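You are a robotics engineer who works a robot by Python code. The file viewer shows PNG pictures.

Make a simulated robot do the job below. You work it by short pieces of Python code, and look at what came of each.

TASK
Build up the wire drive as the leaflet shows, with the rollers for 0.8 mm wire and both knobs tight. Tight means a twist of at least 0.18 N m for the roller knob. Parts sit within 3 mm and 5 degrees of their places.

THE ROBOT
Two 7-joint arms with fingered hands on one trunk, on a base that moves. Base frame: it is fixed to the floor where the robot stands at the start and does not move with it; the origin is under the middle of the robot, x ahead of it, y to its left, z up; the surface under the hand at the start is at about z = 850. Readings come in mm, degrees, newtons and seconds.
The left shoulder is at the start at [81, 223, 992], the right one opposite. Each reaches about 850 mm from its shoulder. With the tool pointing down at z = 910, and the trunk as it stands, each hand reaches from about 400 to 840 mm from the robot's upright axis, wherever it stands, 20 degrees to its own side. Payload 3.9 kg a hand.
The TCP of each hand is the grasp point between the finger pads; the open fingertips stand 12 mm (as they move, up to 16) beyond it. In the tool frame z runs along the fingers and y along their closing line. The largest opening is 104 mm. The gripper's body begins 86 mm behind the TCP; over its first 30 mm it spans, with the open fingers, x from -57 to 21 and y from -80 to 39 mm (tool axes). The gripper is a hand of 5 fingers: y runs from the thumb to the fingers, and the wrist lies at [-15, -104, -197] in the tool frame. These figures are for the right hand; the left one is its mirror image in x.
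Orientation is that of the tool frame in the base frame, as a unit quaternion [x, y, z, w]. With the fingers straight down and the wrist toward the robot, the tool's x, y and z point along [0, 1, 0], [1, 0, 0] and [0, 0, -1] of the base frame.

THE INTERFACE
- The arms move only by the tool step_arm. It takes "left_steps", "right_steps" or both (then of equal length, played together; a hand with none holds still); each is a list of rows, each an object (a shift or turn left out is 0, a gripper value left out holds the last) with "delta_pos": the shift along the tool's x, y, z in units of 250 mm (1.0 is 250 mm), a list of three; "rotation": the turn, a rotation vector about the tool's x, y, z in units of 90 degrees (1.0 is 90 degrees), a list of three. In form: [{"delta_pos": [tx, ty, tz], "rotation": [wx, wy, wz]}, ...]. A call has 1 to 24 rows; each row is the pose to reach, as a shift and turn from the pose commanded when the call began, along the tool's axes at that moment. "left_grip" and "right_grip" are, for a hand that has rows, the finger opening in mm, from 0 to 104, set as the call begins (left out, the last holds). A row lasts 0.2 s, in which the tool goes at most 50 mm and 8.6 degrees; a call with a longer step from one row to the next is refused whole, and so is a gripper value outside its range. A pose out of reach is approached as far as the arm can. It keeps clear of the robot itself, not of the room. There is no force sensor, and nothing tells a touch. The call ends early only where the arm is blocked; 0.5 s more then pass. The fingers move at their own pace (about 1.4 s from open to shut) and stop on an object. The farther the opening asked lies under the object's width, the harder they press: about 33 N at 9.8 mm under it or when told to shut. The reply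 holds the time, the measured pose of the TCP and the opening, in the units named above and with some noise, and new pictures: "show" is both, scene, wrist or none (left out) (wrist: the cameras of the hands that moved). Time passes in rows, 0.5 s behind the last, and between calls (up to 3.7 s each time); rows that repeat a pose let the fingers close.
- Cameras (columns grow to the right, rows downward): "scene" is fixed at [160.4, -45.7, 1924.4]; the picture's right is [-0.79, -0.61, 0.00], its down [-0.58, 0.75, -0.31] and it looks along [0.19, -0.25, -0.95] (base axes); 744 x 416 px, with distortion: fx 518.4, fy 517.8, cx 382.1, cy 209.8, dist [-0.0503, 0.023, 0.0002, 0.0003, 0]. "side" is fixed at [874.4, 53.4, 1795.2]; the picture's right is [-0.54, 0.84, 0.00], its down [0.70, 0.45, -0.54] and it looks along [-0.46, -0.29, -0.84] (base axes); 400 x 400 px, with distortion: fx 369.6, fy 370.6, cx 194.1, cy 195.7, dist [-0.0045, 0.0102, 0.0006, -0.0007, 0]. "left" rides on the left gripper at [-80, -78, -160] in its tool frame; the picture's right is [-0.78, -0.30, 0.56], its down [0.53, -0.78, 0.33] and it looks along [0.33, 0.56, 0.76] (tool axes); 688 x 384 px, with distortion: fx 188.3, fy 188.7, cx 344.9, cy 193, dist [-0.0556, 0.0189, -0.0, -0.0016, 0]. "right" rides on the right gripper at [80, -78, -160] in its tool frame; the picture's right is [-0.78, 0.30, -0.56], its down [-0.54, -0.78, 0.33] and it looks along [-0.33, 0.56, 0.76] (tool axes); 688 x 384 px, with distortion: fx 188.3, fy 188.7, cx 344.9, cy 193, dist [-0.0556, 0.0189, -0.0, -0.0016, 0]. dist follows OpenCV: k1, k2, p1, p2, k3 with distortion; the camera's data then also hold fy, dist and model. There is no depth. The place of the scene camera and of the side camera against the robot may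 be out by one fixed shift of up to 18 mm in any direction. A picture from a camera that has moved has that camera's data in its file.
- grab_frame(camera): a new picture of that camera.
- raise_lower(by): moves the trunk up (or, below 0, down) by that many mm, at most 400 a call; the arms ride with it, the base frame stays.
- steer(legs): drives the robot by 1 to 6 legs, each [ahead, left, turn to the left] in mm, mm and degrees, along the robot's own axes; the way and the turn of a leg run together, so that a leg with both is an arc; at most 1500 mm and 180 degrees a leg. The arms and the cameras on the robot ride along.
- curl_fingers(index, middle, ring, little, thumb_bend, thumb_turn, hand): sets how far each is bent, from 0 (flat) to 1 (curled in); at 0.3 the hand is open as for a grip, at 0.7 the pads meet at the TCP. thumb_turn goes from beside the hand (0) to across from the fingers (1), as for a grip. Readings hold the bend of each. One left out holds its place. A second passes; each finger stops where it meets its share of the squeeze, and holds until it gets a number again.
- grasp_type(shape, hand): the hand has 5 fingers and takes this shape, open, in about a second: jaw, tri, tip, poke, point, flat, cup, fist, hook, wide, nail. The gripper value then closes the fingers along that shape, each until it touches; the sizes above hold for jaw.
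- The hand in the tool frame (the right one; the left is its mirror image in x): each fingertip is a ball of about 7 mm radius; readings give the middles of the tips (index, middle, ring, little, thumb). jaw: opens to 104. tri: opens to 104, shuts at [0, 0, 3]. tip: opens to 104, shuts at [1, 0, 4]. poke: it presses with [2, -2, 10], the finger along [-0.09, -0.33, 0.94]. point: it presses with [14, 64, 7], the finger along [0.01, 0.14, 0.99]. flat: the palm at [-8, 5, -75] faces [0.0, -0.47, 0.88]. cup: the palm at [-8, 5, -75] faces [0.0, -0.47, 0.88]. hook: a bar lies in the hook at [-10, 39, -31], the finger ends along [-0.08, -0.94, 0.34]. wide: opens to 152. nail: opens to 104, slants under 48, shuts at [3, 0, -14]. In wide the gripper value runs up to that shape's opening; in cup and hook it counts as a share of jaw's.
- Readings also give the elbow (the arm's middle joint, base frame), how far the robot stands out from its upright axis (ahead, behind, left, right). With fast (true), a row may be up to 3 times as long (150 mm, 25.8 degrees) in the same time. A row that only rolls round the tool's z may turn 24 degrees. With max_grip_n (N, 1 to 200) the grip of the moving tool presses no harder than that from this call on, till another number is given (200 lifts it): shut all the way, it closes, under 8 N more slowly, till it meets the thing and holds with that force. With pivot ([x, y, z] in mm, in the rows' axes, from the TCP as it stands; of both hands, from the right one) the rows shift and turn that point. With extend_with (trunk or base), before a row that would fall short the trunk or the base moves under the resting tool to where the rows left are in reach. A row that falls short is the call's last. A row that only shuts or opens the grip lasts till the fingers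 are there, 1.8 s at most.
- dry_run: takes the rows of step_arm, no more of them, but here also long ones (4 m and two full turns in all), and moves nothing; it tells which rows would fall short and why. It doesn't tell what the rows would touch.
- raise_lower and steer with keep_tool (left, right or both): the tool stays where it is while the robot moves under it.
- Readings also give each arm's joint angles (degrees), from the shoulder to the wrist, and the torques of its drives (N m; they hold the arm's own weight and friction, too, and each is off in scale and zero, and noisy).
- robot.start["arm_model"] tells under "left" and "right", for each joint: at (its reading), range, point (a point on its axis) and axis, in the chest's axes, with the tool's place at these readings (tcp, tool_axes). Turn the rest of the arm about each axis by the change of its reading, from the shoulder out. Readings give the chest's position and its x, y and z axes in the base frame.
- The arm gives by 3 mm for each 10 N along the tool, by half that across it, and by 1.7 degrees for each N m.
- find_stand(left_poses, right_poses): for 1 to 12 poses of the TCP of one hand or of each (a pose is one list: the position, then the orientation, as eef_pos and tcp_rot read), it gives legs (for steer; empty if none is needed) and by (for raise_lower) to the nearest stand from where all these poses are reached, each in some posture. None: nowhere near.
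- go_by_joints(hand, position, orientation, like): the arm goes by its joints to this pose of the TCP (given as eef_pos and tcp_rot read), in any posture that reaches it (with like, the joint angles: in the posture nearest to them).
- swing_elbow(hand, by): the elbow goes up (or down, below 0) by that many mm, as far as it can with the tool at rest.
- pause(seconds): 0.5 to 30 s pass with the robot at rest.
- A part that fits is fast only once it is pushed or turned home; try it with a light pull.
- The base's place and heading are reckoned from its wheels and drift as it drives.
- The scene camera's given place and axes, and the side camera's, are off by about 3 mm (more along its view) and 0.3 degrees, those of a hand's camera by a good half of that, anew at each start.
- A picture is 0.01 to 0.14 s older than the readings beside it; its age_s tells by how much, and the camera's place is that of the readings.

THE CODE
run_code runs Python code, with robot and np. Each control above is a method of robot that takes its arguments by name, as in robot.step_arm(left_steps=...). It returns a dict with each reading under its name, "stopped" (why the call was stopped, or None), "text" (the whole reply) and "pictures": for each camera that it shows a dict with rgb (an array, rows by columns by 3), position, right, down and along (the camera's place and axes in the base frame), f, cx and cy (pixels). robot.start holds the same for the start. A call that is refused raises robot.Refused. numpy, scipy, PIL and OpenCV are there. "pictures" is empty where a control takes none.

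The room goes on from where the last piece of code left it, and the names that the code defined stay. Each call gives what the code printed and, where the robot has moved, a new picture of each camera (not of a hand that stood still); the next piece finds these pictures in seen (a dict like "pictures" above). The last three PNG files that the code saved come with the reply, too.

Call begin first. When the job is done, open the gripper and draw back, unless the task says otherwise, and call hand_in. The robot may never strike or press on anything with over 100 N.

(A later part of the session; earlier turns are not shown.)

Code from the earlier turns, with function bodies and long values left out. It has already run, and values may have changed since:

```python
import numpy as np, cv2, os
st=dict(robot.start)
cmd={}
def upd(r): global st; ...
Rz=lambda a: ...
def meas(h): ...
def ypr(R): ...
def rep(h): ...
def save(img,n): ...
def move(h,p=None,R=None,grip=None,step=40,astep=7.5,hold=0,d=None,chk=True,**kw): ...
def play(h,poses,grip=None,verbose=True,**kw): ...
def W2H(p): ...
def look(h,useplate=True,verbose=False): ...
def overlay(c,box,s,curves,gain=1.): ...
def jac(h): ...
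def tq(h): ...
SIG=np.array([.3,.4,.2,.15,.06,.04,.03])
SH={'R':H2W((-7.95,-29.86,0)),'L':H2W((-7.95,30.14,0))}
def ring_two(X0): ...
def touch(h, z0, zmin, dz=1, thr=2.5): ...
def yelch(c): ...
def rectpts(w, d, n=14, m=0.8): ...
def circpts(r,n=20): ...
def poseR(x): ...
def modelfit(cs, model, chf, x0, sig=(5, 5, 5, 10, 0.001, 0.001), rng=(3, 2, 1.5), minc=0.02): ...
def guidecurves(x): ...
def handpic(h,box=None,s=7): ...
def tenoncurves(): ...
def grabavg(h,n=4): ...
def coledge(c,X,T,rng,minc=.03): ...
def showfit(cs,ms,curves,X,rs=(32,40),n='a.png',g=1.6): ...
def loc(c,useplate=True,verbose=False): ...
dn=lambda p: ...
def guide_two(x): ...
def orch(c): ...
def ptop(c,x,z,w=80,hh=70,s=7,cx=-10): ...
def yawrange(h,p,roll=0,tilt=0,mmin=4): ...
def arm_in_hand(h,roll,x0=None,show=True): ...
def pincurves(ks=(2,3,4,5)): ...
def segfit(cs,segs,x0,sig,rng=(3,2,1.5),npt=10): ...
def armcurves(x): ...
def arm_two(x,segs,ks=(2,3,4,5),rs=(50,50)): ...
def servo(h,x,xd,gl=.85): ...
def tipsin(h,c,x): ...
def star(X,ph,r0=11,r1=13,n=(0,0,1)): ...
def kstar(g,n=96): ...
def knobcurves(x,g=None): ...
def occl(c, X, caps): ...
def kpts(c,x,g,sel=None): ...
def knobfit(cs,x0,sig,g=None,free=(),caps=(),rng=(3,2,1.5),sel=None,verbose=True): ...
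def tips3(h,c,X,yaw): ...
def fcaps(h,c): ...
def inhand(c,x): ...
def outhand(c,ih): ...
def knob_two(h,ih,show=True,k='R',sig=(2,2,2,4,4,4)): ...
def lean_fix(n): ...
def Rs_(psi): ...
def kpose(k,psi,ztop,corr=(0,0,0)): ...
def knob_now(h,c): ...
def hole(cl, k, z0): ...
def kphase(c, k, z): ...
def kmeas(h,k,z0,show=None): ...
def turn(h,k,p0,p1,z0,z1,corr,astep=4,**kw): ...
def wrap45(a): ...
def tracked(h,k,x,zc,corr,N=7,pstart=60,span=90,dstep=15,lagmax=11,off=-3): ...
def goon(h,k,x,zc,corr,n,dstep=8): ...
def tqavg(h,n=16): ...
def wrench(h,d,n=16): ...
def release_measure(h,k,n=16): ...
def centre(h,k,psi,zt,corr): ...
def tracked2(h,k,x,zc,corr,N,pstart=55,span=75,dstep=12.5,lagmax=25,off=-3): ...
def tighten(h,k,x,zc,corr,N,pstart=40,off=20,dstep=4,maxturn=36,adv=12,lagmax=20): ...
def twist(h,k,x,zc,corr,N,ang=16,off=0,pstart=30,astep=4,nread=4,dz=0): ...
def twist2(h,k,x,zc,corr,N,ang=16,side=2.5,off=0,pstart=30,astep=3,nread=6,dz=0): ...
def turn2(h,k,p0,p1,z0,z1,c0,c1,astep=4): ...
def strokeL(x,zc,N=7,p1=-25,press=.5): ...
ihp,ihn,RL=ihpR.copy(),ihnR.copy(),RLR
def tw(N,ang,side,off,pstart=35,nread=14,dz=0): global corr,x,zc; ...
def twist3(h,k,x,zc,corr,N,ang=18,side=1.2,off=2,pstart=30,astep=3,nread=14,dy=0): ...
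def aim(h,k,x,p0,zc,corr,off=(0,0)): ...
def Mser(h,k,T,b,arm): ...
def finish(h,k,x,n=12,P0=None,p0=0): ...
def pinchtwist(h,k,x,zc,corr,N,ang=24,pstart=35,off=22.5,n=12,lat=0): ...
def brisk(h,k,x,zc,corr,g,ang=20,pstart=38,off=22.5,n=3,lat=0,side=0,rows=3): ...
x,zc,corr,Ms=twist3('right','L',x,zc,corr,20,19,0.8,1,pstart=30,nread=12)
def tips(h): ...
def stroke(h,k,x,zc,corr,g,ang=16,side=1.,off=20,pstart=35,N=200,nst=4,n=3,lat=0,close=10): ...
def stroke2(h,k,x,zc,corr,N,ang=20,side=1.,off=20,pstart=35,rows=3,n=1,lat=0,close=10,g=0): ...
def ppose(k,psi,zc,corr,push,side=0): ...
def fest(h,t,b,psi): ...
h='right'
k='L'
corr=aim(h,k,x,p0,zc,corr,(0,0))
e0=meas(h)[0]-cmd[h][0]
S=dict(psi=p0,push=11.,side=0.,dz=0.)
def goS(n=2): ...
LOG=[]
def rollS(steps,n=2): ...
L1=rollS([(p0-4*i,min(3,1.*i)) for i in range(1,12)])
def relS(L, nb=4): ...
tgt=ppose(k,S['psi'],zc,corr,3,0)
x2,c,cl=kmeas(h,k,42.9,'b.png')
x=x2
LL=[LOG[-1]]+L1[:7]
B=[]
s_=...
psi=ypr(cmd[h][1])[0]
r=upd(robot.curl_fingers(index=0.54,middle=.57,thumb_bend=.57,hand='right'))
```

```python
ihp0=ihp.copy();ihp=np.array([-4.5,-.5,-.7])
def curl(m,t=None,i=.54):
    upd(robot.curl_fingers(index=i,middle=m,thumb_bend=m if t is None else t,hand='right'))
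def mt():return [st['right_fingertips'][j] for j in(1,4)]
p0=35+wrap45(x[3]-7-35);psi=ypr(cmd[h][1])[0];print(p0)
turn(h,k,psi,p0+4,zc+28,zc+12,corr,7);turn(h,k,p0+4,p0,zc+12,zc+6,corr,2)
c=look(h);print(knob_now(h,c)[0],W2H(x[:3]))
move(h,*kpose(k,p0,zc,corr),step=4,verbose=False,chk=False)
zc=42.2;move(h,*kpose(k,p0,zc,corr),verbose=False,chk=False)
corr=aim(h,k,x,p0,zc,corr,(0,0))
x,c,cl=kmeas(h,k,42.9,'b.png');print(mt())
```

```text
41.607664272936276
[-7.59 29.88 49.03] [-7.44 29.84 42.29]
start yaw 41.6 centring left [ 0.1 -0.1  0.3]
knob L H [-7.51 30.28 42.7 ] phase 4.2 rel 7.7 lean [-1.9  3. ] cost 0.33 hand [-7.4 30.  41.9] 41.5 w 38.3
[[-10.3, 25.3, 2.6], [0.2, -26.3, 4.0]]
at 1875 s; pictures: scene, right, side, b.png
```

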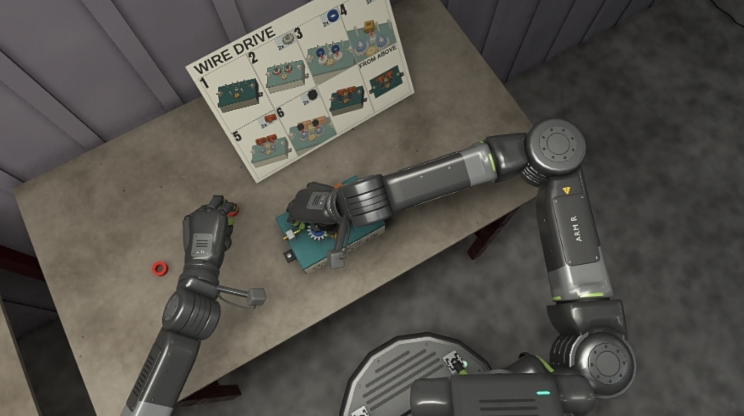

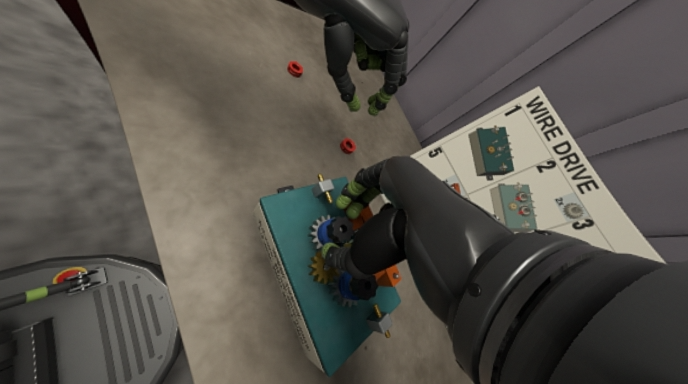

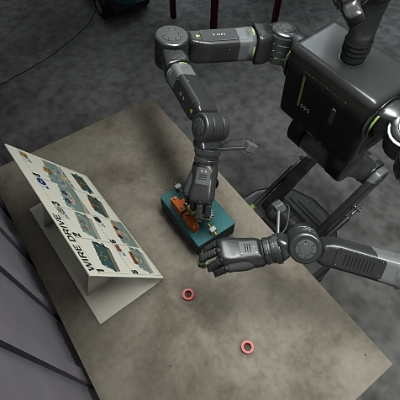

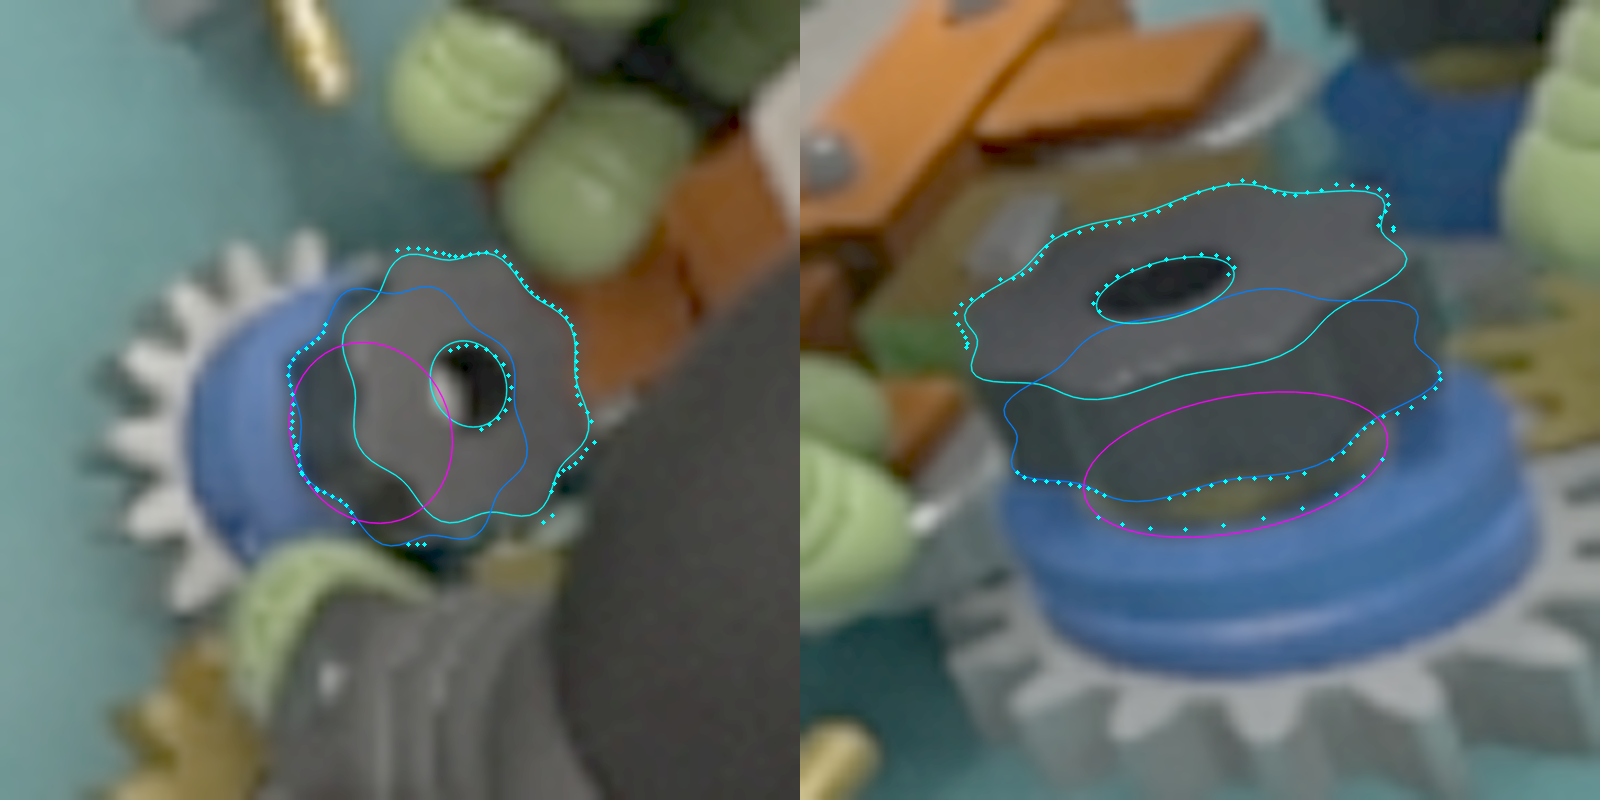

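```python
b=tqavg(h,10);P0=meas(h)[0]
curl(.655);T=[]
for i in range(6):
    T.append(tq(h));print(st['right_bend'],mt(),'pos',Rz(-p0).apply(meas(h)[0]-P0).round(1))
    if mt()[1][0]>5 or mt()[0][0]<-15:print('sliding');break
    upd(robot.pause(seconds=.5))
c=look(h);save(overlay(c,(300,188,372,260),10,[],2),'a.png')
curl(.57);b2=tqavg(h,8)
arm=-Rs_(p0).apply(ihp)/1000
Ms,Ws=Mser(h,k,T,(b+b2)/2,arm);print('twist',Ms.round(2),'F',Rz(-p0).apply(Ws[:,:3]).round(1).tolist())
x2,c,cl=kmeas(h,k,42.9,'b.png');print('advanced',wrap45(x[3]-x2[3]));x=x2
```

```text
[0.54, 0.62, 0.95, 0.96, 0.65, 1.0] [[-12.5, 16.1, 4.7], [1.2, -16.3, 4.5]] pos [-1.2  0.7  1.3]
[0.54, 0.63, 0.95, 0.96, 0.65, 1.0] [[-12.5, 16.1, 4.7], [0.1, -17.3, 4.2]] pos [-0.9  1.2  1.3]
[0.54, 0.63, 0.95, 0.96, 0.65, 1.0] [[-12.5, 16.1, 4.7], [0.1, -17.3, 4.2]] pos [-0.9  1.2  1.3]
[0.54, 0.63, 0.95, 0.96, 0.65, 1.0] [[-12.5, 16.1, 4.7], [0.1, -17.3, 4.2]] pos [-0.9  1.2  1.3]
[0.54, 0.63, 0.95, 0.96, 0.65, 1.0] [[-12.5, 16.1, 4.7], [0.1, -17.3, 4.2]] pos [-0.9  1.2  1.3]
[0.54, 0.63, 0.95, 0.96, 0.65, 1.0] [[-12.5, 16.1, 4.7], [0.1, -17.3, 4.2]] pos [-0.9  1.2  1.3]
twist [0.08 0.09 0.05 0.09 0.05 0.  ] F [[3.9, -0.8, -0.6], [4.1, -1.7, -0.6], [3.1, -1.7, -1.2], [3.0, -1.3, -1.0], [3.8, -1.5, -1.6], [3.2, -1.7, -0.8]]
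knob L H [-7.53 30.3  42.72] phase 2.3 rel 5.8 lean [-1.1  3.2] cost 0.32 hand [-7.6 29.8 41.9] 41.6 w 39.5
advanced 1.8501940923964142
at 1890 s; pictures: scene, side, a.png, b.png
```

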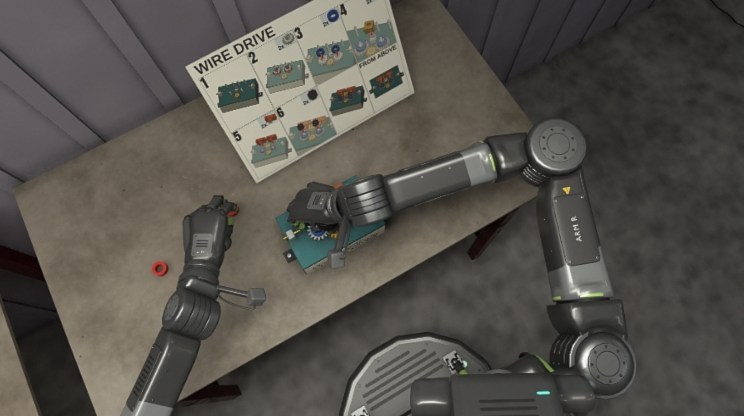

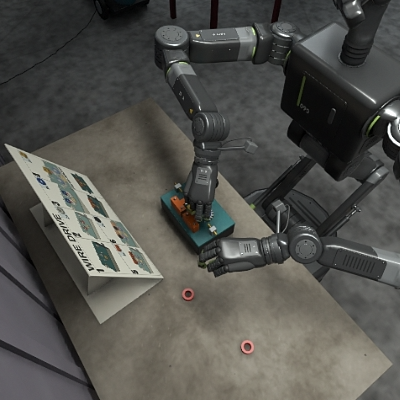

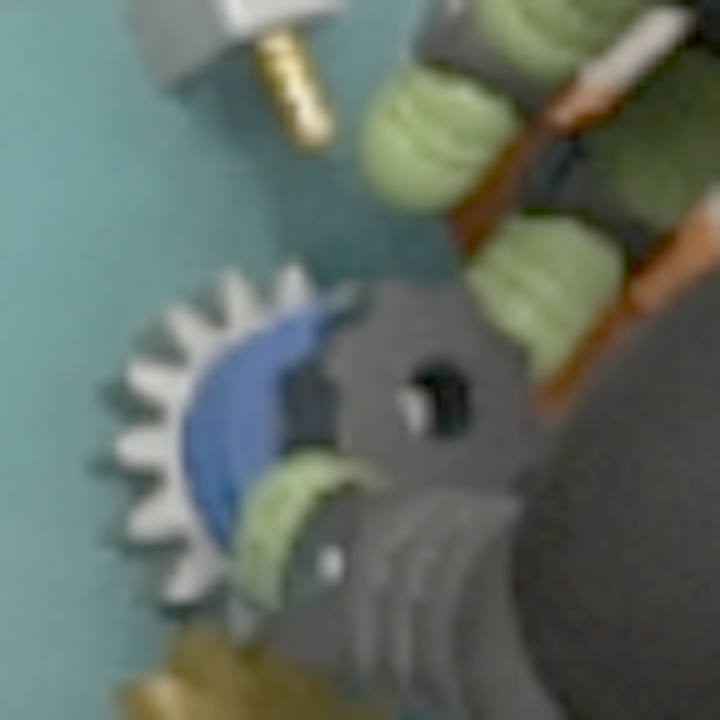

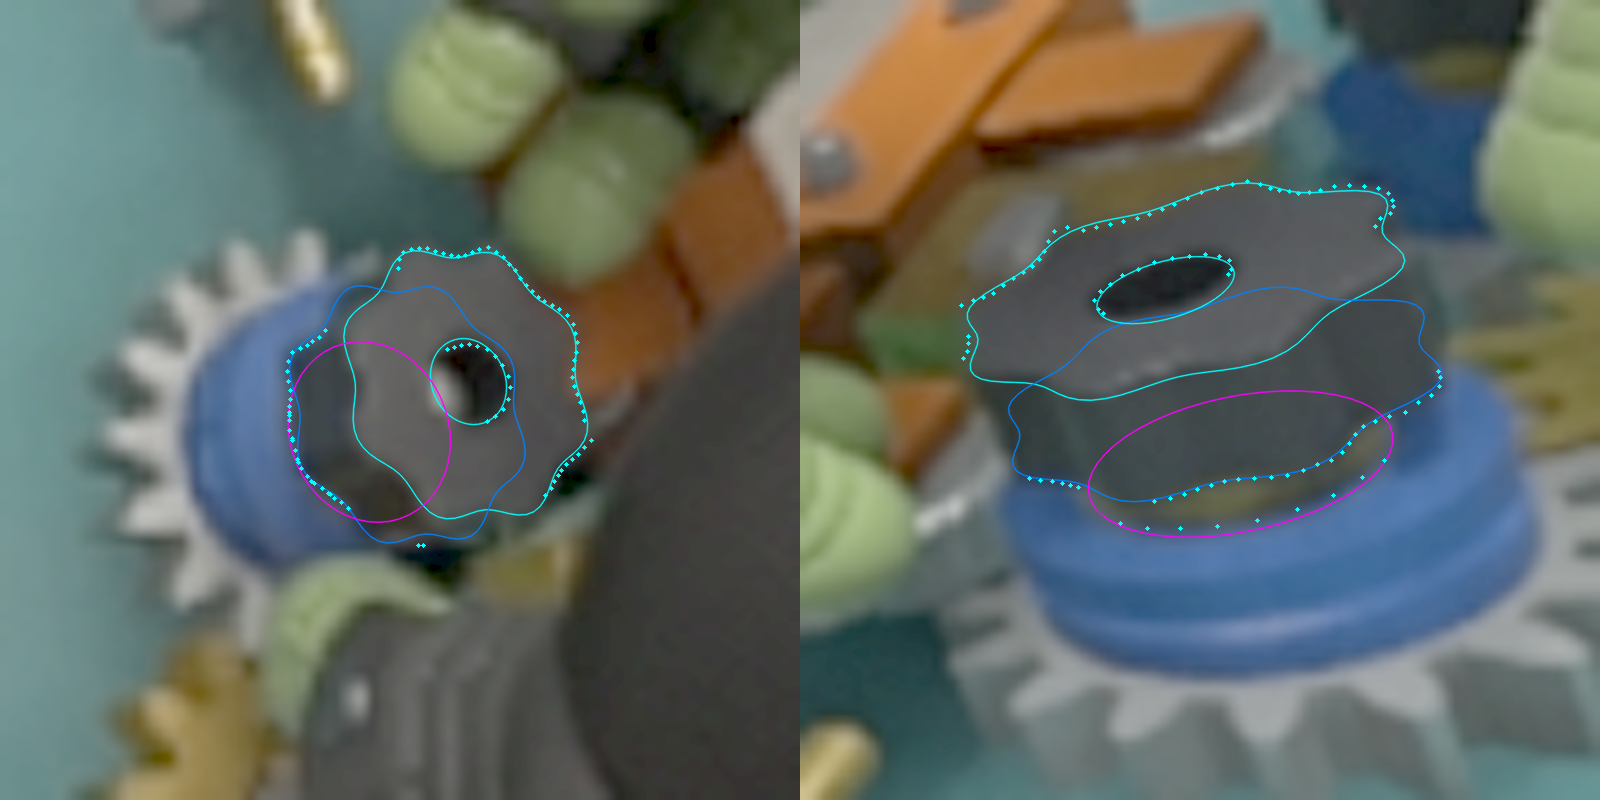

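```python
def opinch(k,x,zc,corr,m,t,ang=12,side=2.,off=-5,pstart=35,nst=3,n=6,lat=0,N=None,dz=0):
    h='right';p0=pstart+wrap45(x[3]+off-pstart);psi=ypr(cmd[h][1])[0]
    kw={} if N is None else dict(max_grip_n=N)
    turn(h,k,psi,p0+4,zc,zc,corr,7);turn(h,k,p0+4,p0,zc,zc,corr,2,**kw)
    corr=aim(h,k,x,p0,zc,corr,(0,lat));P0=meas(h)[0]-kpose(k,p0,zc,corr)[0]
    curl(m,t);upd(robot.pause(seconds=1))
    def state(tag,psi):
        d=Rz(-psi).apply(meas(h)[0]-P0-kpose(k,psi,zc,corr)[0]);print('  ',tag,[st['right_bend'][j] for j in(1,4)],mt(),'pos',d.round(1))
        a,b_=mt();return b_[0]>5.5 or a[0]<-16 or a[1]-b_[1]<28 or abs(d[1])>5 or min(a[2],b_[2])<0
    psi=p0;bad=state('shut',psi);T=[]
    for i in range(nst):
        if bad:break
        u=(i+1)/nst;psi=p0-ang*u;play(h,[kpose(k,psi,zc+dz*u,corr+Rz(psi).apply([0,-side*u,0]))],verbose=False);bad=state('turned %.0f'%(ang*u),psi)
    T.append(tq(h))
    for i in range(n):
        if bad:print('   sliding, let go');break
        upd(robot.pause(seconds=.5));T.append(tq(h));bad=state('held',psi) if (i in(0,n-1) or mt()[1][0]>4 or mt()[0][0]<-14.5) else False
    arm=(-Rs_(psi).apply(ihp)+meas(h)[0]-P0-kpose(k,psi,zc,corr)[0])/1000
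    curl(.57);b=tqavg(h,12);Ms,Ws=Mser(h,k,T,b,arm)
    print('   twist',Ms.round(2),'mean',Ms.mean().round(3),'F',Rz(-psi).apply(Ws[:,:3].mean(0)).round(1))
    x2,c,cl=kmeas(h,k,42.9,'b.png');print('==> advanced',round(wrap45(x[3]-x2[3]),1));return x2,corr
x,corr=opinch('L',x,zc,corr,.675,.675,ang=12,side=2)
```

```text
start yaw 42.3 centring left [ 0.7 -0.2 -0.2]
   shut [0.61, 0.68] [[-10.6, 16.8, 5.4], [0.2, -16.1, 4.9]] pos [-0.7 -2.4  1.4]
   turned 4 [0.61, 0.68] [[-10.6, 16.8, 5.4], [0.2, -16.1, 4.9]] pos [-1.4 -2.   2.8]
   turned 8 [0.61, 0.68] [[-10.6, 16.8, 5.4], [-1.0, -15.4, 4.7]] pos [-1.4 -2.3  2.7]
   turned 12 [0.61, 0.68] [[-10.6, 16.8, 5.4], [-1.0, -15.4, 4.7]] pos [-1.6 -2.2  2.5]
   held [0.61, 0.68] [[-10.6, 16.8, 5.4], [-1.0, -15.4, 4.7]] pos [-1.6 -2.2  2.5]
   held [0.61, 0.68] [[-10.6, 16.8, 5.4], [-1.0, -15.4, 4.7]] pos [-1.6 -2.2  2.5]
   twist [ 0.13  0.06 -0.01  0.08  0.14  0.09  0.12] mean 0.086 F [ 7.  -0.  -0.5]
knob L H [-7.85 30.25 43.07] phase 35.2 rel 4.7 lean [-1.2  3.9] cost 0.34 hand [-5.9 28.3 44.3] 30.5 w 44.4
==> advanced 12.2
at 1907 s; pictures: scene, right, side, b.png
```

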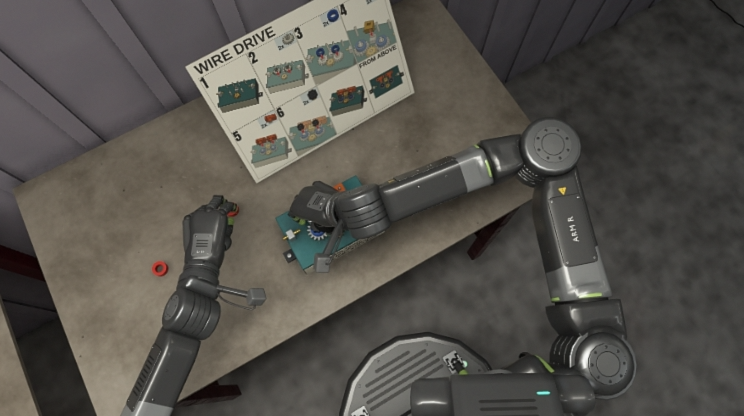

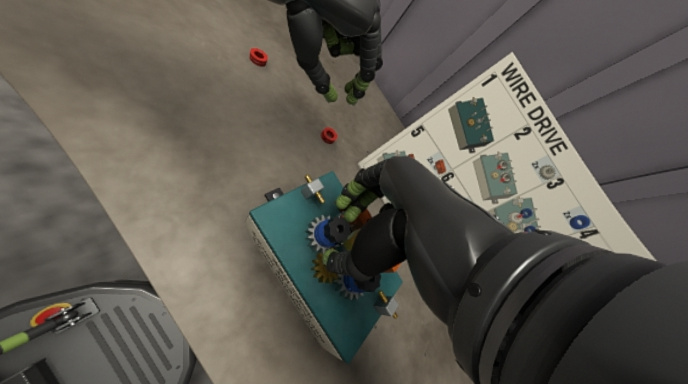

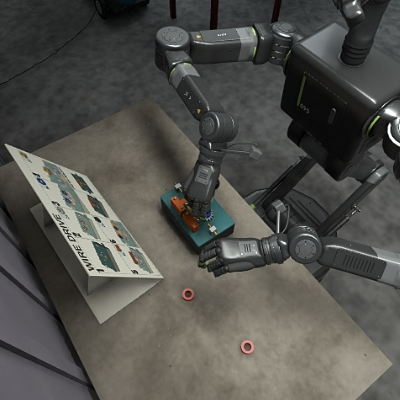

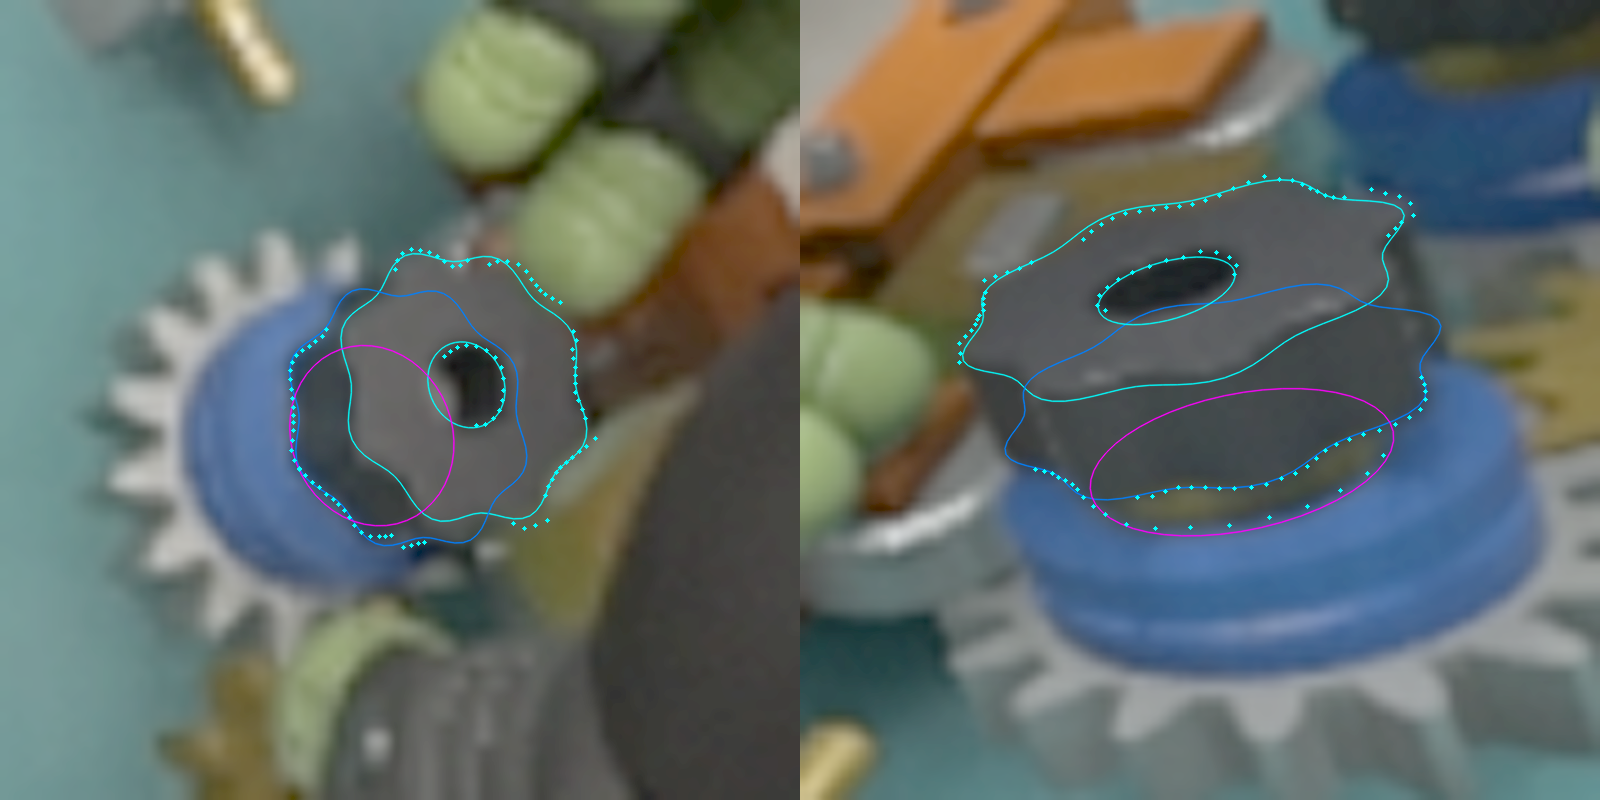

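```python
cum=12.2
for j in range(2):
    ph=x[3];x,corr=opinch('L',x,zc,corr,.68,.675,ang=15,side=1.5,nst=3,n=8,dz=-1);cum+=wrap45(ph-x[3]);print('cum',round(cum,1))
```

```text
start yaw 30.2 centring left [-1.8  0.9 -1.1]
   shut [0.61, 0.68] [[-13.4, 15.8, 6.3], [-0.6, -15.2, 4.3]] pos [-4.9  1.2 -1.6]
   turned 5 [0.61, 0.68] [[-13.4, 16.3, 6.0], [-2.0, -15.6, 3.8]] pos [-4.7 -0.5 -0.9]
   turned 10 [0.61, 0.68] [[-13.4, 16.3, 6.0], [-3.7, -14.7, 3.9]] pos [-5.  -0.5 -1. ]
   turned 15 [0.62, 0.66] [[-13.0, 15.3, 5.7], [-3.1, -17.4, 3.5]] pos [-2.9 -2.1 -3.5]
   held [0.63, 0.64] [[-13.0, 15.3, 5.7], [-1.7, -15.9, 3.6]] pos [-3.2 -1.7 -3.7]
   held [0.63, 0.65] [[-13.0, 15.3, 5.7], [-1.5, -15.1, 3.1]] pos [-5.7 -1.8 -3.7]
   twist [ 0.02  0.06  0.04 -0.05  0.03  0.04  0.03  0.09  0.06] mean 0.033 F [8.7 5.1 2.7]
knob L H [-7.2  29.83 42.14] phase 33.2 rel 18.2 lean [-0.4  2.9] cost 0.29 hand [-7.2 29.1 40.4] 15.1 w 40.1
==> advanced 2.0
cum 14.2
start yaw 28.2 centring left [1.6 1.  0.8]
   shut [0.57, 0.67] [[-11.4, 22.6, 5.9], [-0.8, -11.7, 2.9]] pos [-4.6  3.  -0.7]
   turned 5 [0.57, 0.68] [[-11.3, 21.1, 5.7], [-3.4, -12.6, 3.2]] pos [-3.8  3.8  0.3]
   turned 10 [0.57, 0.67] [[-11.3, 21.1, 5.7], [-4.0, -12.3, 3.0]] pos [-4.1  4.2  1.1]
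   turned 15 [0.59, 0.65] [[-11.0, 20.0, 5.7], [-5.1, -16.2, 3.5]] pos [-2.7  3.9  0. ]
   held [0.58, 0.66] [[-10.6, 21.7, 5.5], [-1.4, -13.0, 3.6]] pos [-4.6  1.5 -0.8]
   held [0.57, 0.68] [[-11.8, 21.7, 6.4], [0.4, -12.2, 2.4]] pos [-5.5  1.2  0.2]
   twist [-0.18  0.1   0.01  0.14  0.14  0.14  0.18  0.07  0.08] mean 0.074 F [10.6 -2.2 -1.5]
knob L H [-7.26 29.89 42.21] phase 32.1 rel 18.8 lean [-0.6  3.9] cost 0.32 hand [-6.8 28.1 42.3] 13.3 w 40.7
==> advanced 1.1
cum 15.3
at 1946 s; pictures: scene, right, side, b.png
```

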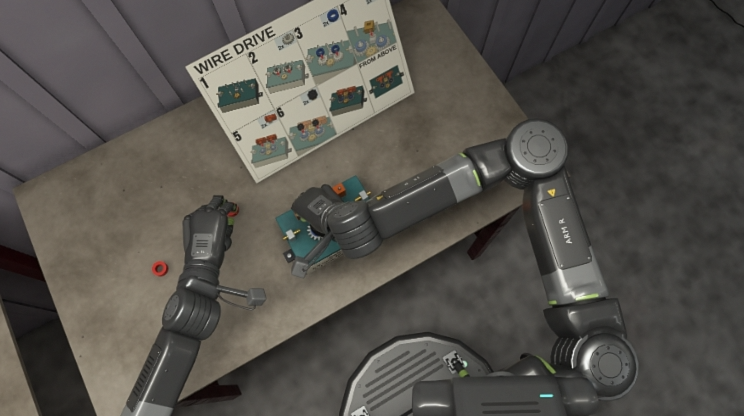

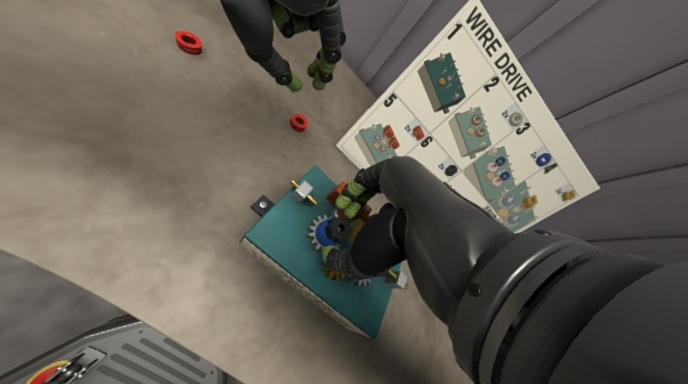

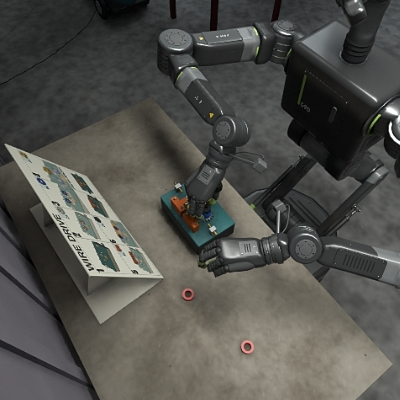

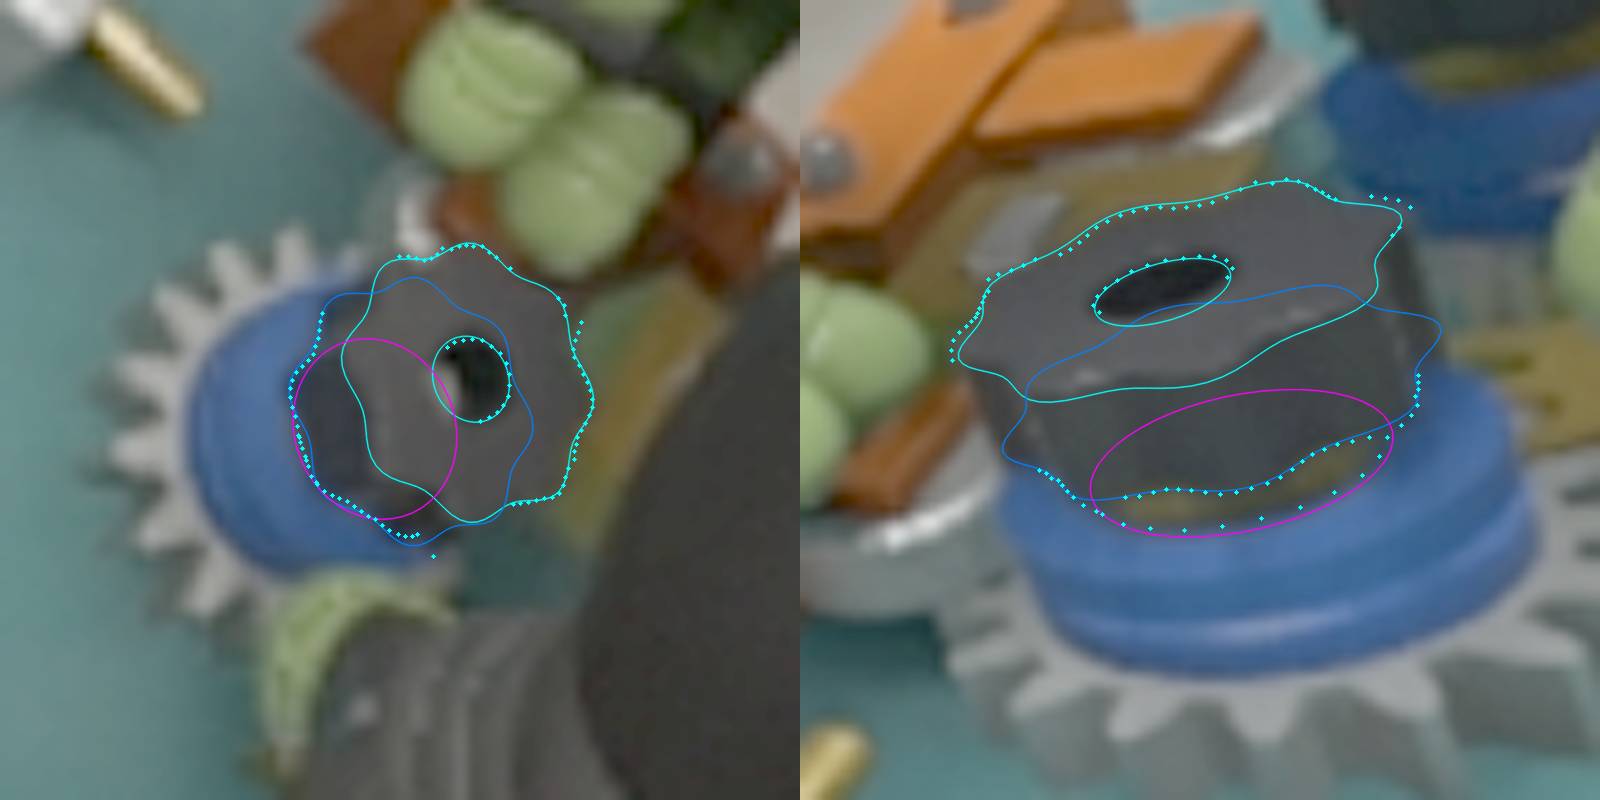

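```python
for i in range(6):
    upd(robot.pause(seconds=.5));print((meas(h)[0]-cmd[h][0]).round(1),st['right_bend'],mt(),st['chest position'])
print(corr,st['right_elbow'],st['right_joint angles'])
def curl(m,t=None,i=None):
    a=dict(middle=m,thumb_bend=m if t is None else t,hand='right')
    if i is not None:a['index']=i
    upd(robot.curl_fingers(**a))
x,corr=opinch('L',x,zc,corr,.68,.665,ang=0.1,side=0,nst=1,n=6,dz=0)
```

```text
[2.5 0.  4.4] [0.54, 0.56, 0.95, 0.96, 0.55, 1.0] [[-8.1, 24.8, 5.3], [-1.6, -28.5, 2.8]] [-21.9, -37.0, 1132.7]
[2.5 0.  4.4] [0.54, 0.56, 0.95, 0.96, 0.55, 1.0] [[-8.1, 24.8, 5.3], [-1.6, -28.5, 2.8]] [-21.9, -37.0, 1132.7]
[2.5 0.  4.4] [0.54, 0.56, 0.95, 0.96, 0.55, 1.0] [[-8.1, 24.8, 5.3], [-1.6, -28.5, 2.8]] [-21.9, -37.0, 1132.7]
[2.5 0.  4.4] [0.54, 0.56, 0.95, 0.96, 0.55, 1.0] [[-8.1, 24.8, 5.3], [-1.6, -28.5, 2.8]] [-21.9, -37.0, 1132.7]
[2.5 0.  4.4] [0.54, 0.56, 0.95, 0.96, 0.55, 1.0] [[-8.1, 24.8, 5.3], [-1.6, -28.5, 2.8]] [-21.9, -37.0, 1132.7]
[2.5 0.  4.4] [0.54, 0.56, 0.95, 0.96, 0.55, 1.0] [[-8.1, 24.8, 5.3], [-1.6, -28.5, 2.8]] [-21.9, -37.0, 1132.7]
[-0.63 -0.43 -1.32] [185.2, -465.1, 1164.4] [101.1, 20.4, -94.4, 107.4, 58.8, -76.0, 80.2]
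start yaw 27.1 centring left [ 0.2 -0.   0.3]
   shut [0.6, 0.67] [[-12.2, 18.8, 6.1], [-1.3, -15.8, 4.7]] pos [-4.   0.8 -0.1]
   turned 0 [0.6, 0.67] [[-12.2, 18.8, 6.1], [-1.3, -15.8, 4.7]] pos [-4.1  0.8 -0.1]
   held [0.6, 0.67] [[-12.2, 18.8, 6.1], [-1.3, -15.8, 4.7]] pos [-4.1  0.8 -0.1]
   held [0.6, 0.67] [[-12.2, 18.8, 6.1], [-1.3, -15.8, 4.7]] pos [-4.1  0.8 -0.1]
   twist [ 0.07  0.11 -0.    0.08  0.1   0.12  0.07] mean 0.076 F [ 6.8 -0.   0.8]
knob L H [-7.45 30.04 42.5 ] phase 31.7 rel 5.1 lean [-1.5  1.9] cost 0.32 hand [-7.3 28.3 42.8] 26.6 w 42.6
==> advanced 0.4
at 1965 s; pictures: scene, right, side, b.png
```

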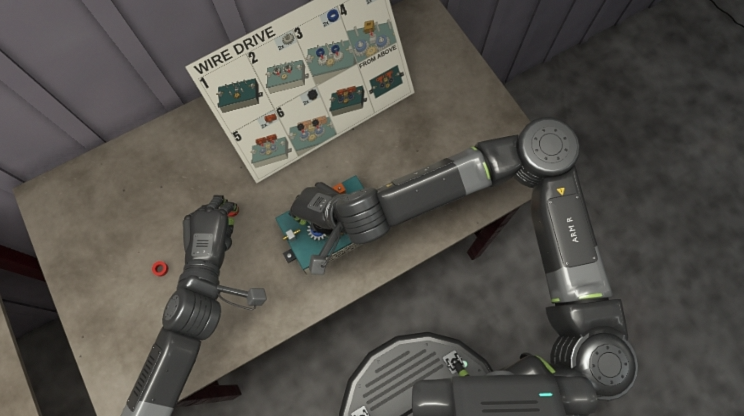

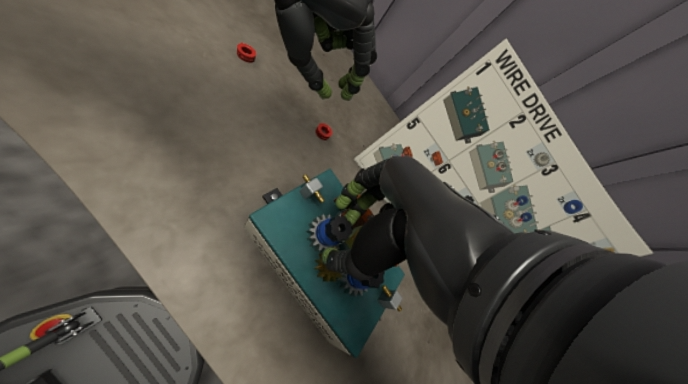

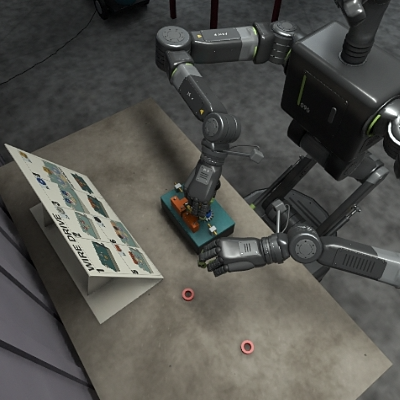

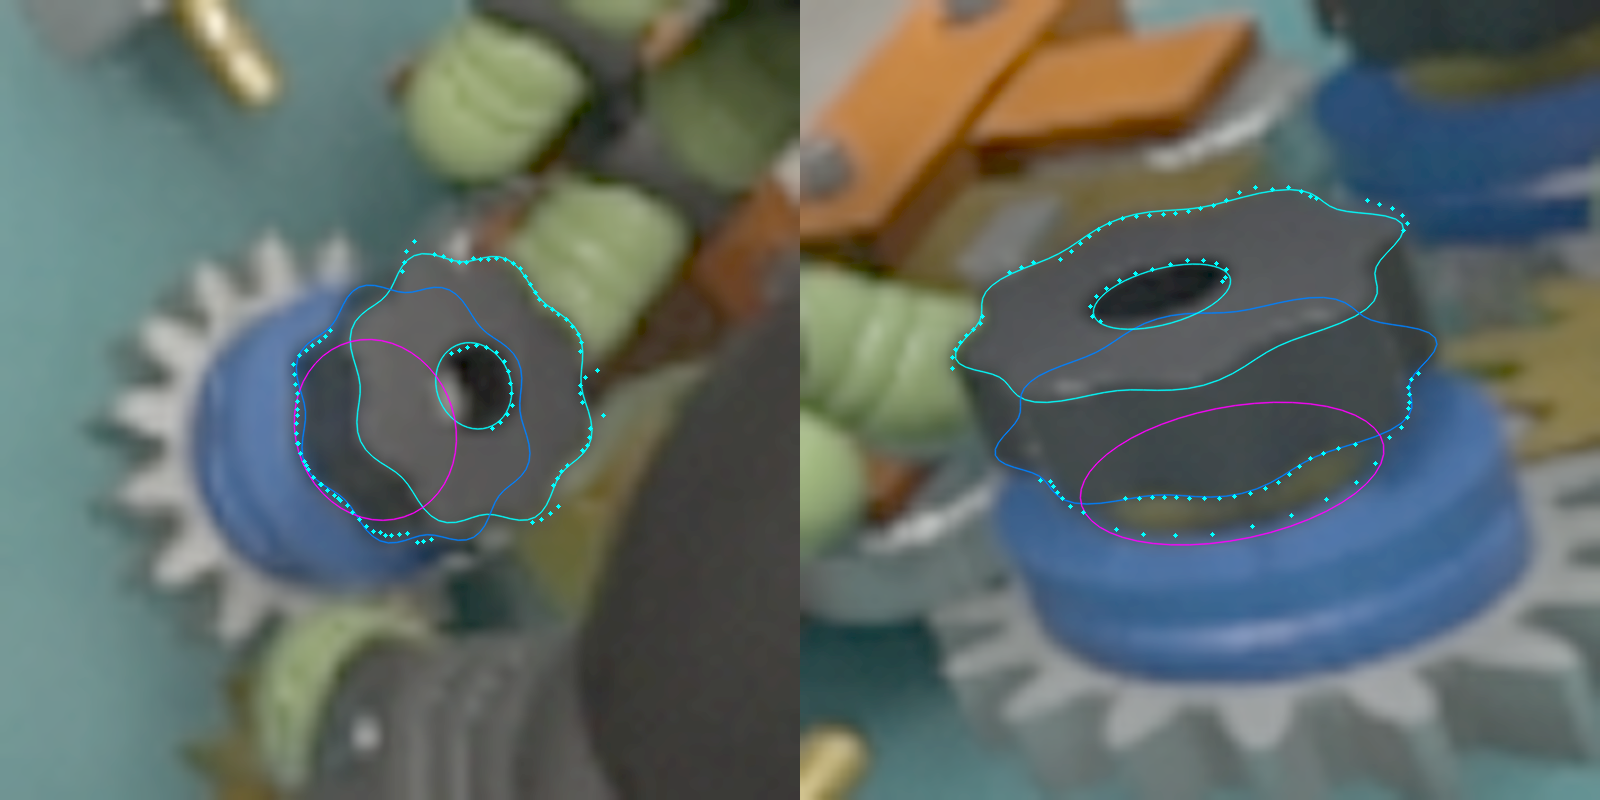

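```python
t=tqavg(h,4);print((meas(h)[0]-cmd[h][0]).round(1),st['right_fingertips'])
psi=ypr(cmd[h][1])[0];move(h,*kpose(k,psi,zc+8,corr),step=4,verbose=True,chk=False);b=tqavg(h,4);w=wrench(h,t-b,4)
print(st['right_fingertips'],st['right_bend'])
c=look(h);print(knob_now(h,c)[0]);cl=look('left');save(overlay(cl,(450,80,680,240),5,[],2),'a.png')
for i in range(3):
    upd(robot.pause(seconds=.5));c=look(h);print(knob_now(h,c)[0],(meas(h)[0]-cmd[h][0]).round(1),mt())
```

```text
[-1.  -0.5  3.3] [[6.6, 27.9, 4.2], [-15.4, 25.2, 4.4], [-25.0, -7.3, -55.0], [-35.6, -7.2, -61.6], [-3.0, -28.7, 2.9]]
right t 1967.9 pos [480.18  34.85 957.  ] ytr [26.76 -0.18  1.71] err [-0.71 -1.49  0.05] [ 0.11  0.25 -0.24] w 42.6 q [102.  24. -93. 107.  64. -68.  64.] stop None
dtau [-2.29  0.45 -2.08 -0.24  0.37 -0.34 -0.04] 
 F [ 1.  -0.4 -5.1] M [0.07 0.14 0.05] sd 0.043  free M [0.16 0.25 0.13]
[[6.6, 27.9, 4.2], [-10.3, 25.2, 4.0], [-25.0, -7.3, -55.0], [-35.6, -7.2, -61.6], [-1.7, -26.3, 1.6]] [0.54, 0.56, 0.95, 0.96, 0.55, 1.0]
[-8.56 29.26 48.06]
[-8.54 29.25 48.11] [-0.7 -1.   0.1] [[-10.3, 25.2, 4.0], [-1.7, -26.3, 1.6]]
[-8.54 29.24 48.15] [-0.7 -1.   0.1] [[-10.3, 25.2, 4.0], [-1.7, -26.3, 1.6]]
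[-8.57 29.24 48.12] [-0.7 -1.   0.1] [[-10.3, 25.2, 4.0], [-1.7, -26.3, 1.6]]
at 1971 s; pictures: scene, right, side, a.png
```

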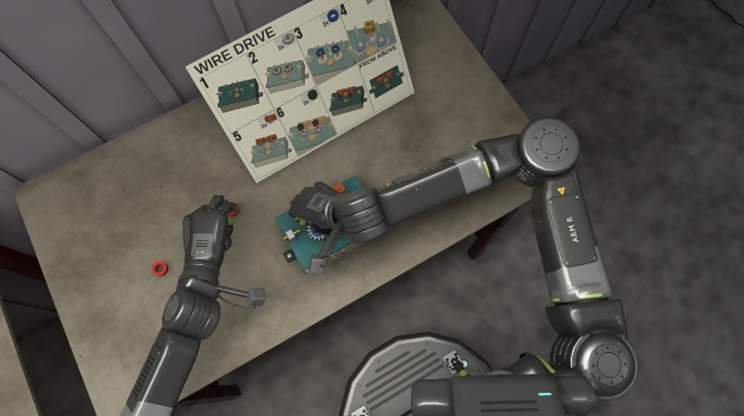

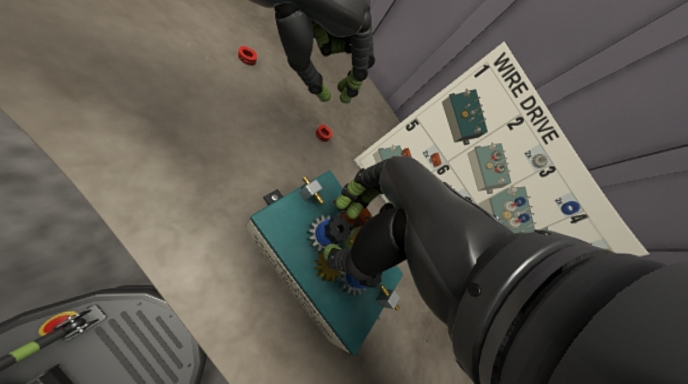

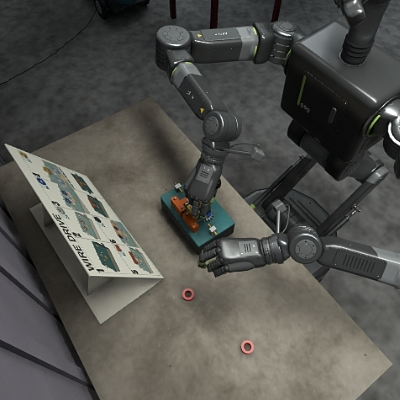

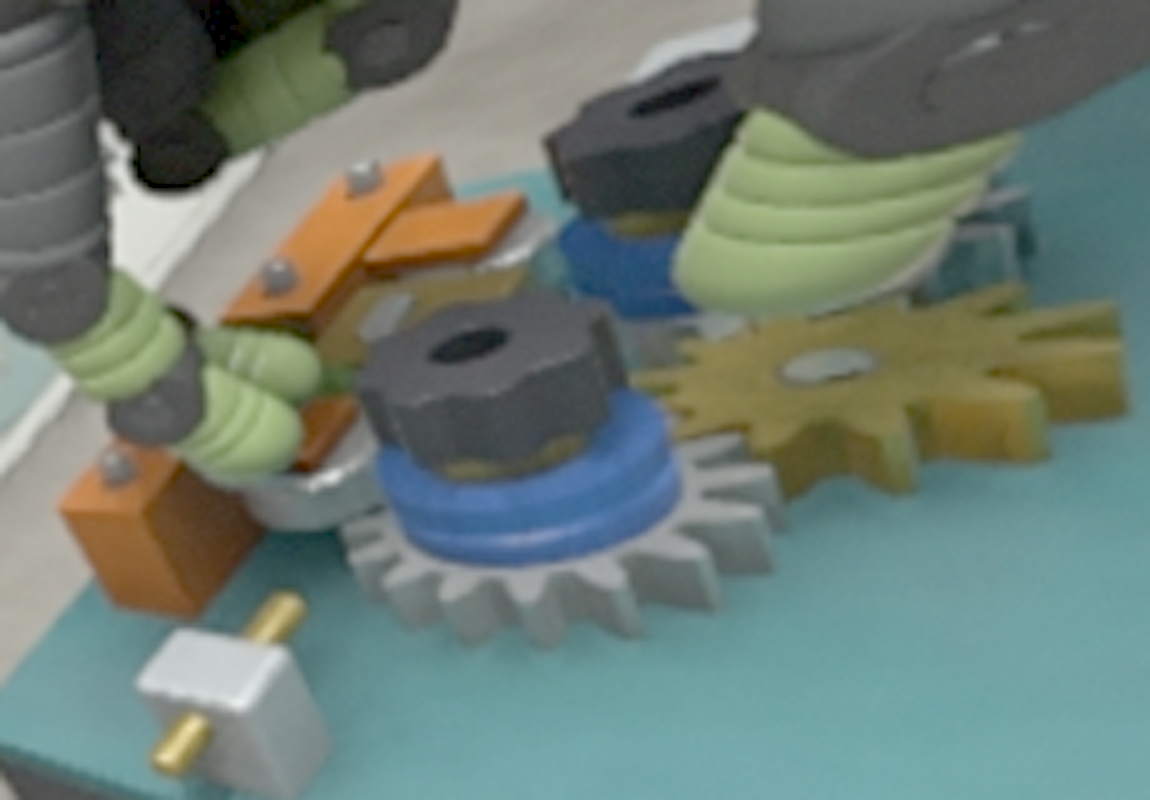

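```python
c=look(h);e=np.r_[W2H(x[:3])[:2],zc+8]-knob_now(h,c)[0];corr=corr+e;print(corr)
zc=44.6
move(h,*kpose(k,psi,zc,corr),step=4,verbose=True,chk=False)
ph=x[3];x,corr=opinch('L',x,zc,corr,.68,.665,ang=12,side=1.5,nst=3,n=6,pstart=42,N=33);cum+=wrap45(ph-x[3]);print('cum',round(cum,1),corr)
```

```text
[1.39 0.63 1.23]
right t 1971.9 pos [482.11  35.42 954.2 ] ytr [26.76 -0.18  1.71] err [ 0.06 -1.72  0.75] [ 0.11  0.25 -0.24] w 39.3 q [101.  24. -94. 107.  64. -67.  64.] stop None
start yaw 26.7 centring left [-0.8  0.1  0.5]
   shut [0.62, 0.66] [[-10.6, 15.7, 5.7], [0.3, -16.9, 3.9]] pos [-0.4 -0.5  0.8]
   turned 4 [0.62, 0.66] [[-10.6, 15.7, 5.7], [-1.5, -17.1, 3.6]] pos [-0.7 -0.4  1. ]
   turned 8 [0.62, 0.66] [[-10.6, 15.7, 5.7], [-1.9, -17.0, 3.5]] pos [-0.5 -0.3  0.9]
   turned 12 [0.62, 0.66] [[-10.6, 15.7, 5.7], [-1.9, -17.0, 3.5]] pos [-0.8 -0.6  1. ]
   held [0.62, 0.66] [[-10.6, 15.7, 5.7], [-1.9, -17.0, 3.5]] pos [-0.8 -0.7  1. ]
   held [0.62, 0.66] [[-10.6, 15.7, 5.7], [-1.9, -17.0, 3.5]] pos [-0.8 -0.7  1. ]
   twist [0.18 0.23 0.11 0.1  0.1  0.13 0.12] mean 0.139 F [ 5.4  1.1 -0.5]
knob L H [-7.38 29.89 42.36] phase 29.3 rel 14.6 lean [-0.4  3.2] cost 0.37 hand [-6.3 27.7 45. ] 14.7 w 39.0
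==> advanced 2.4
cum 17.7 [1.59 0.   0.82]
at 1989 s; pictures: scene, right, side, b.png
```

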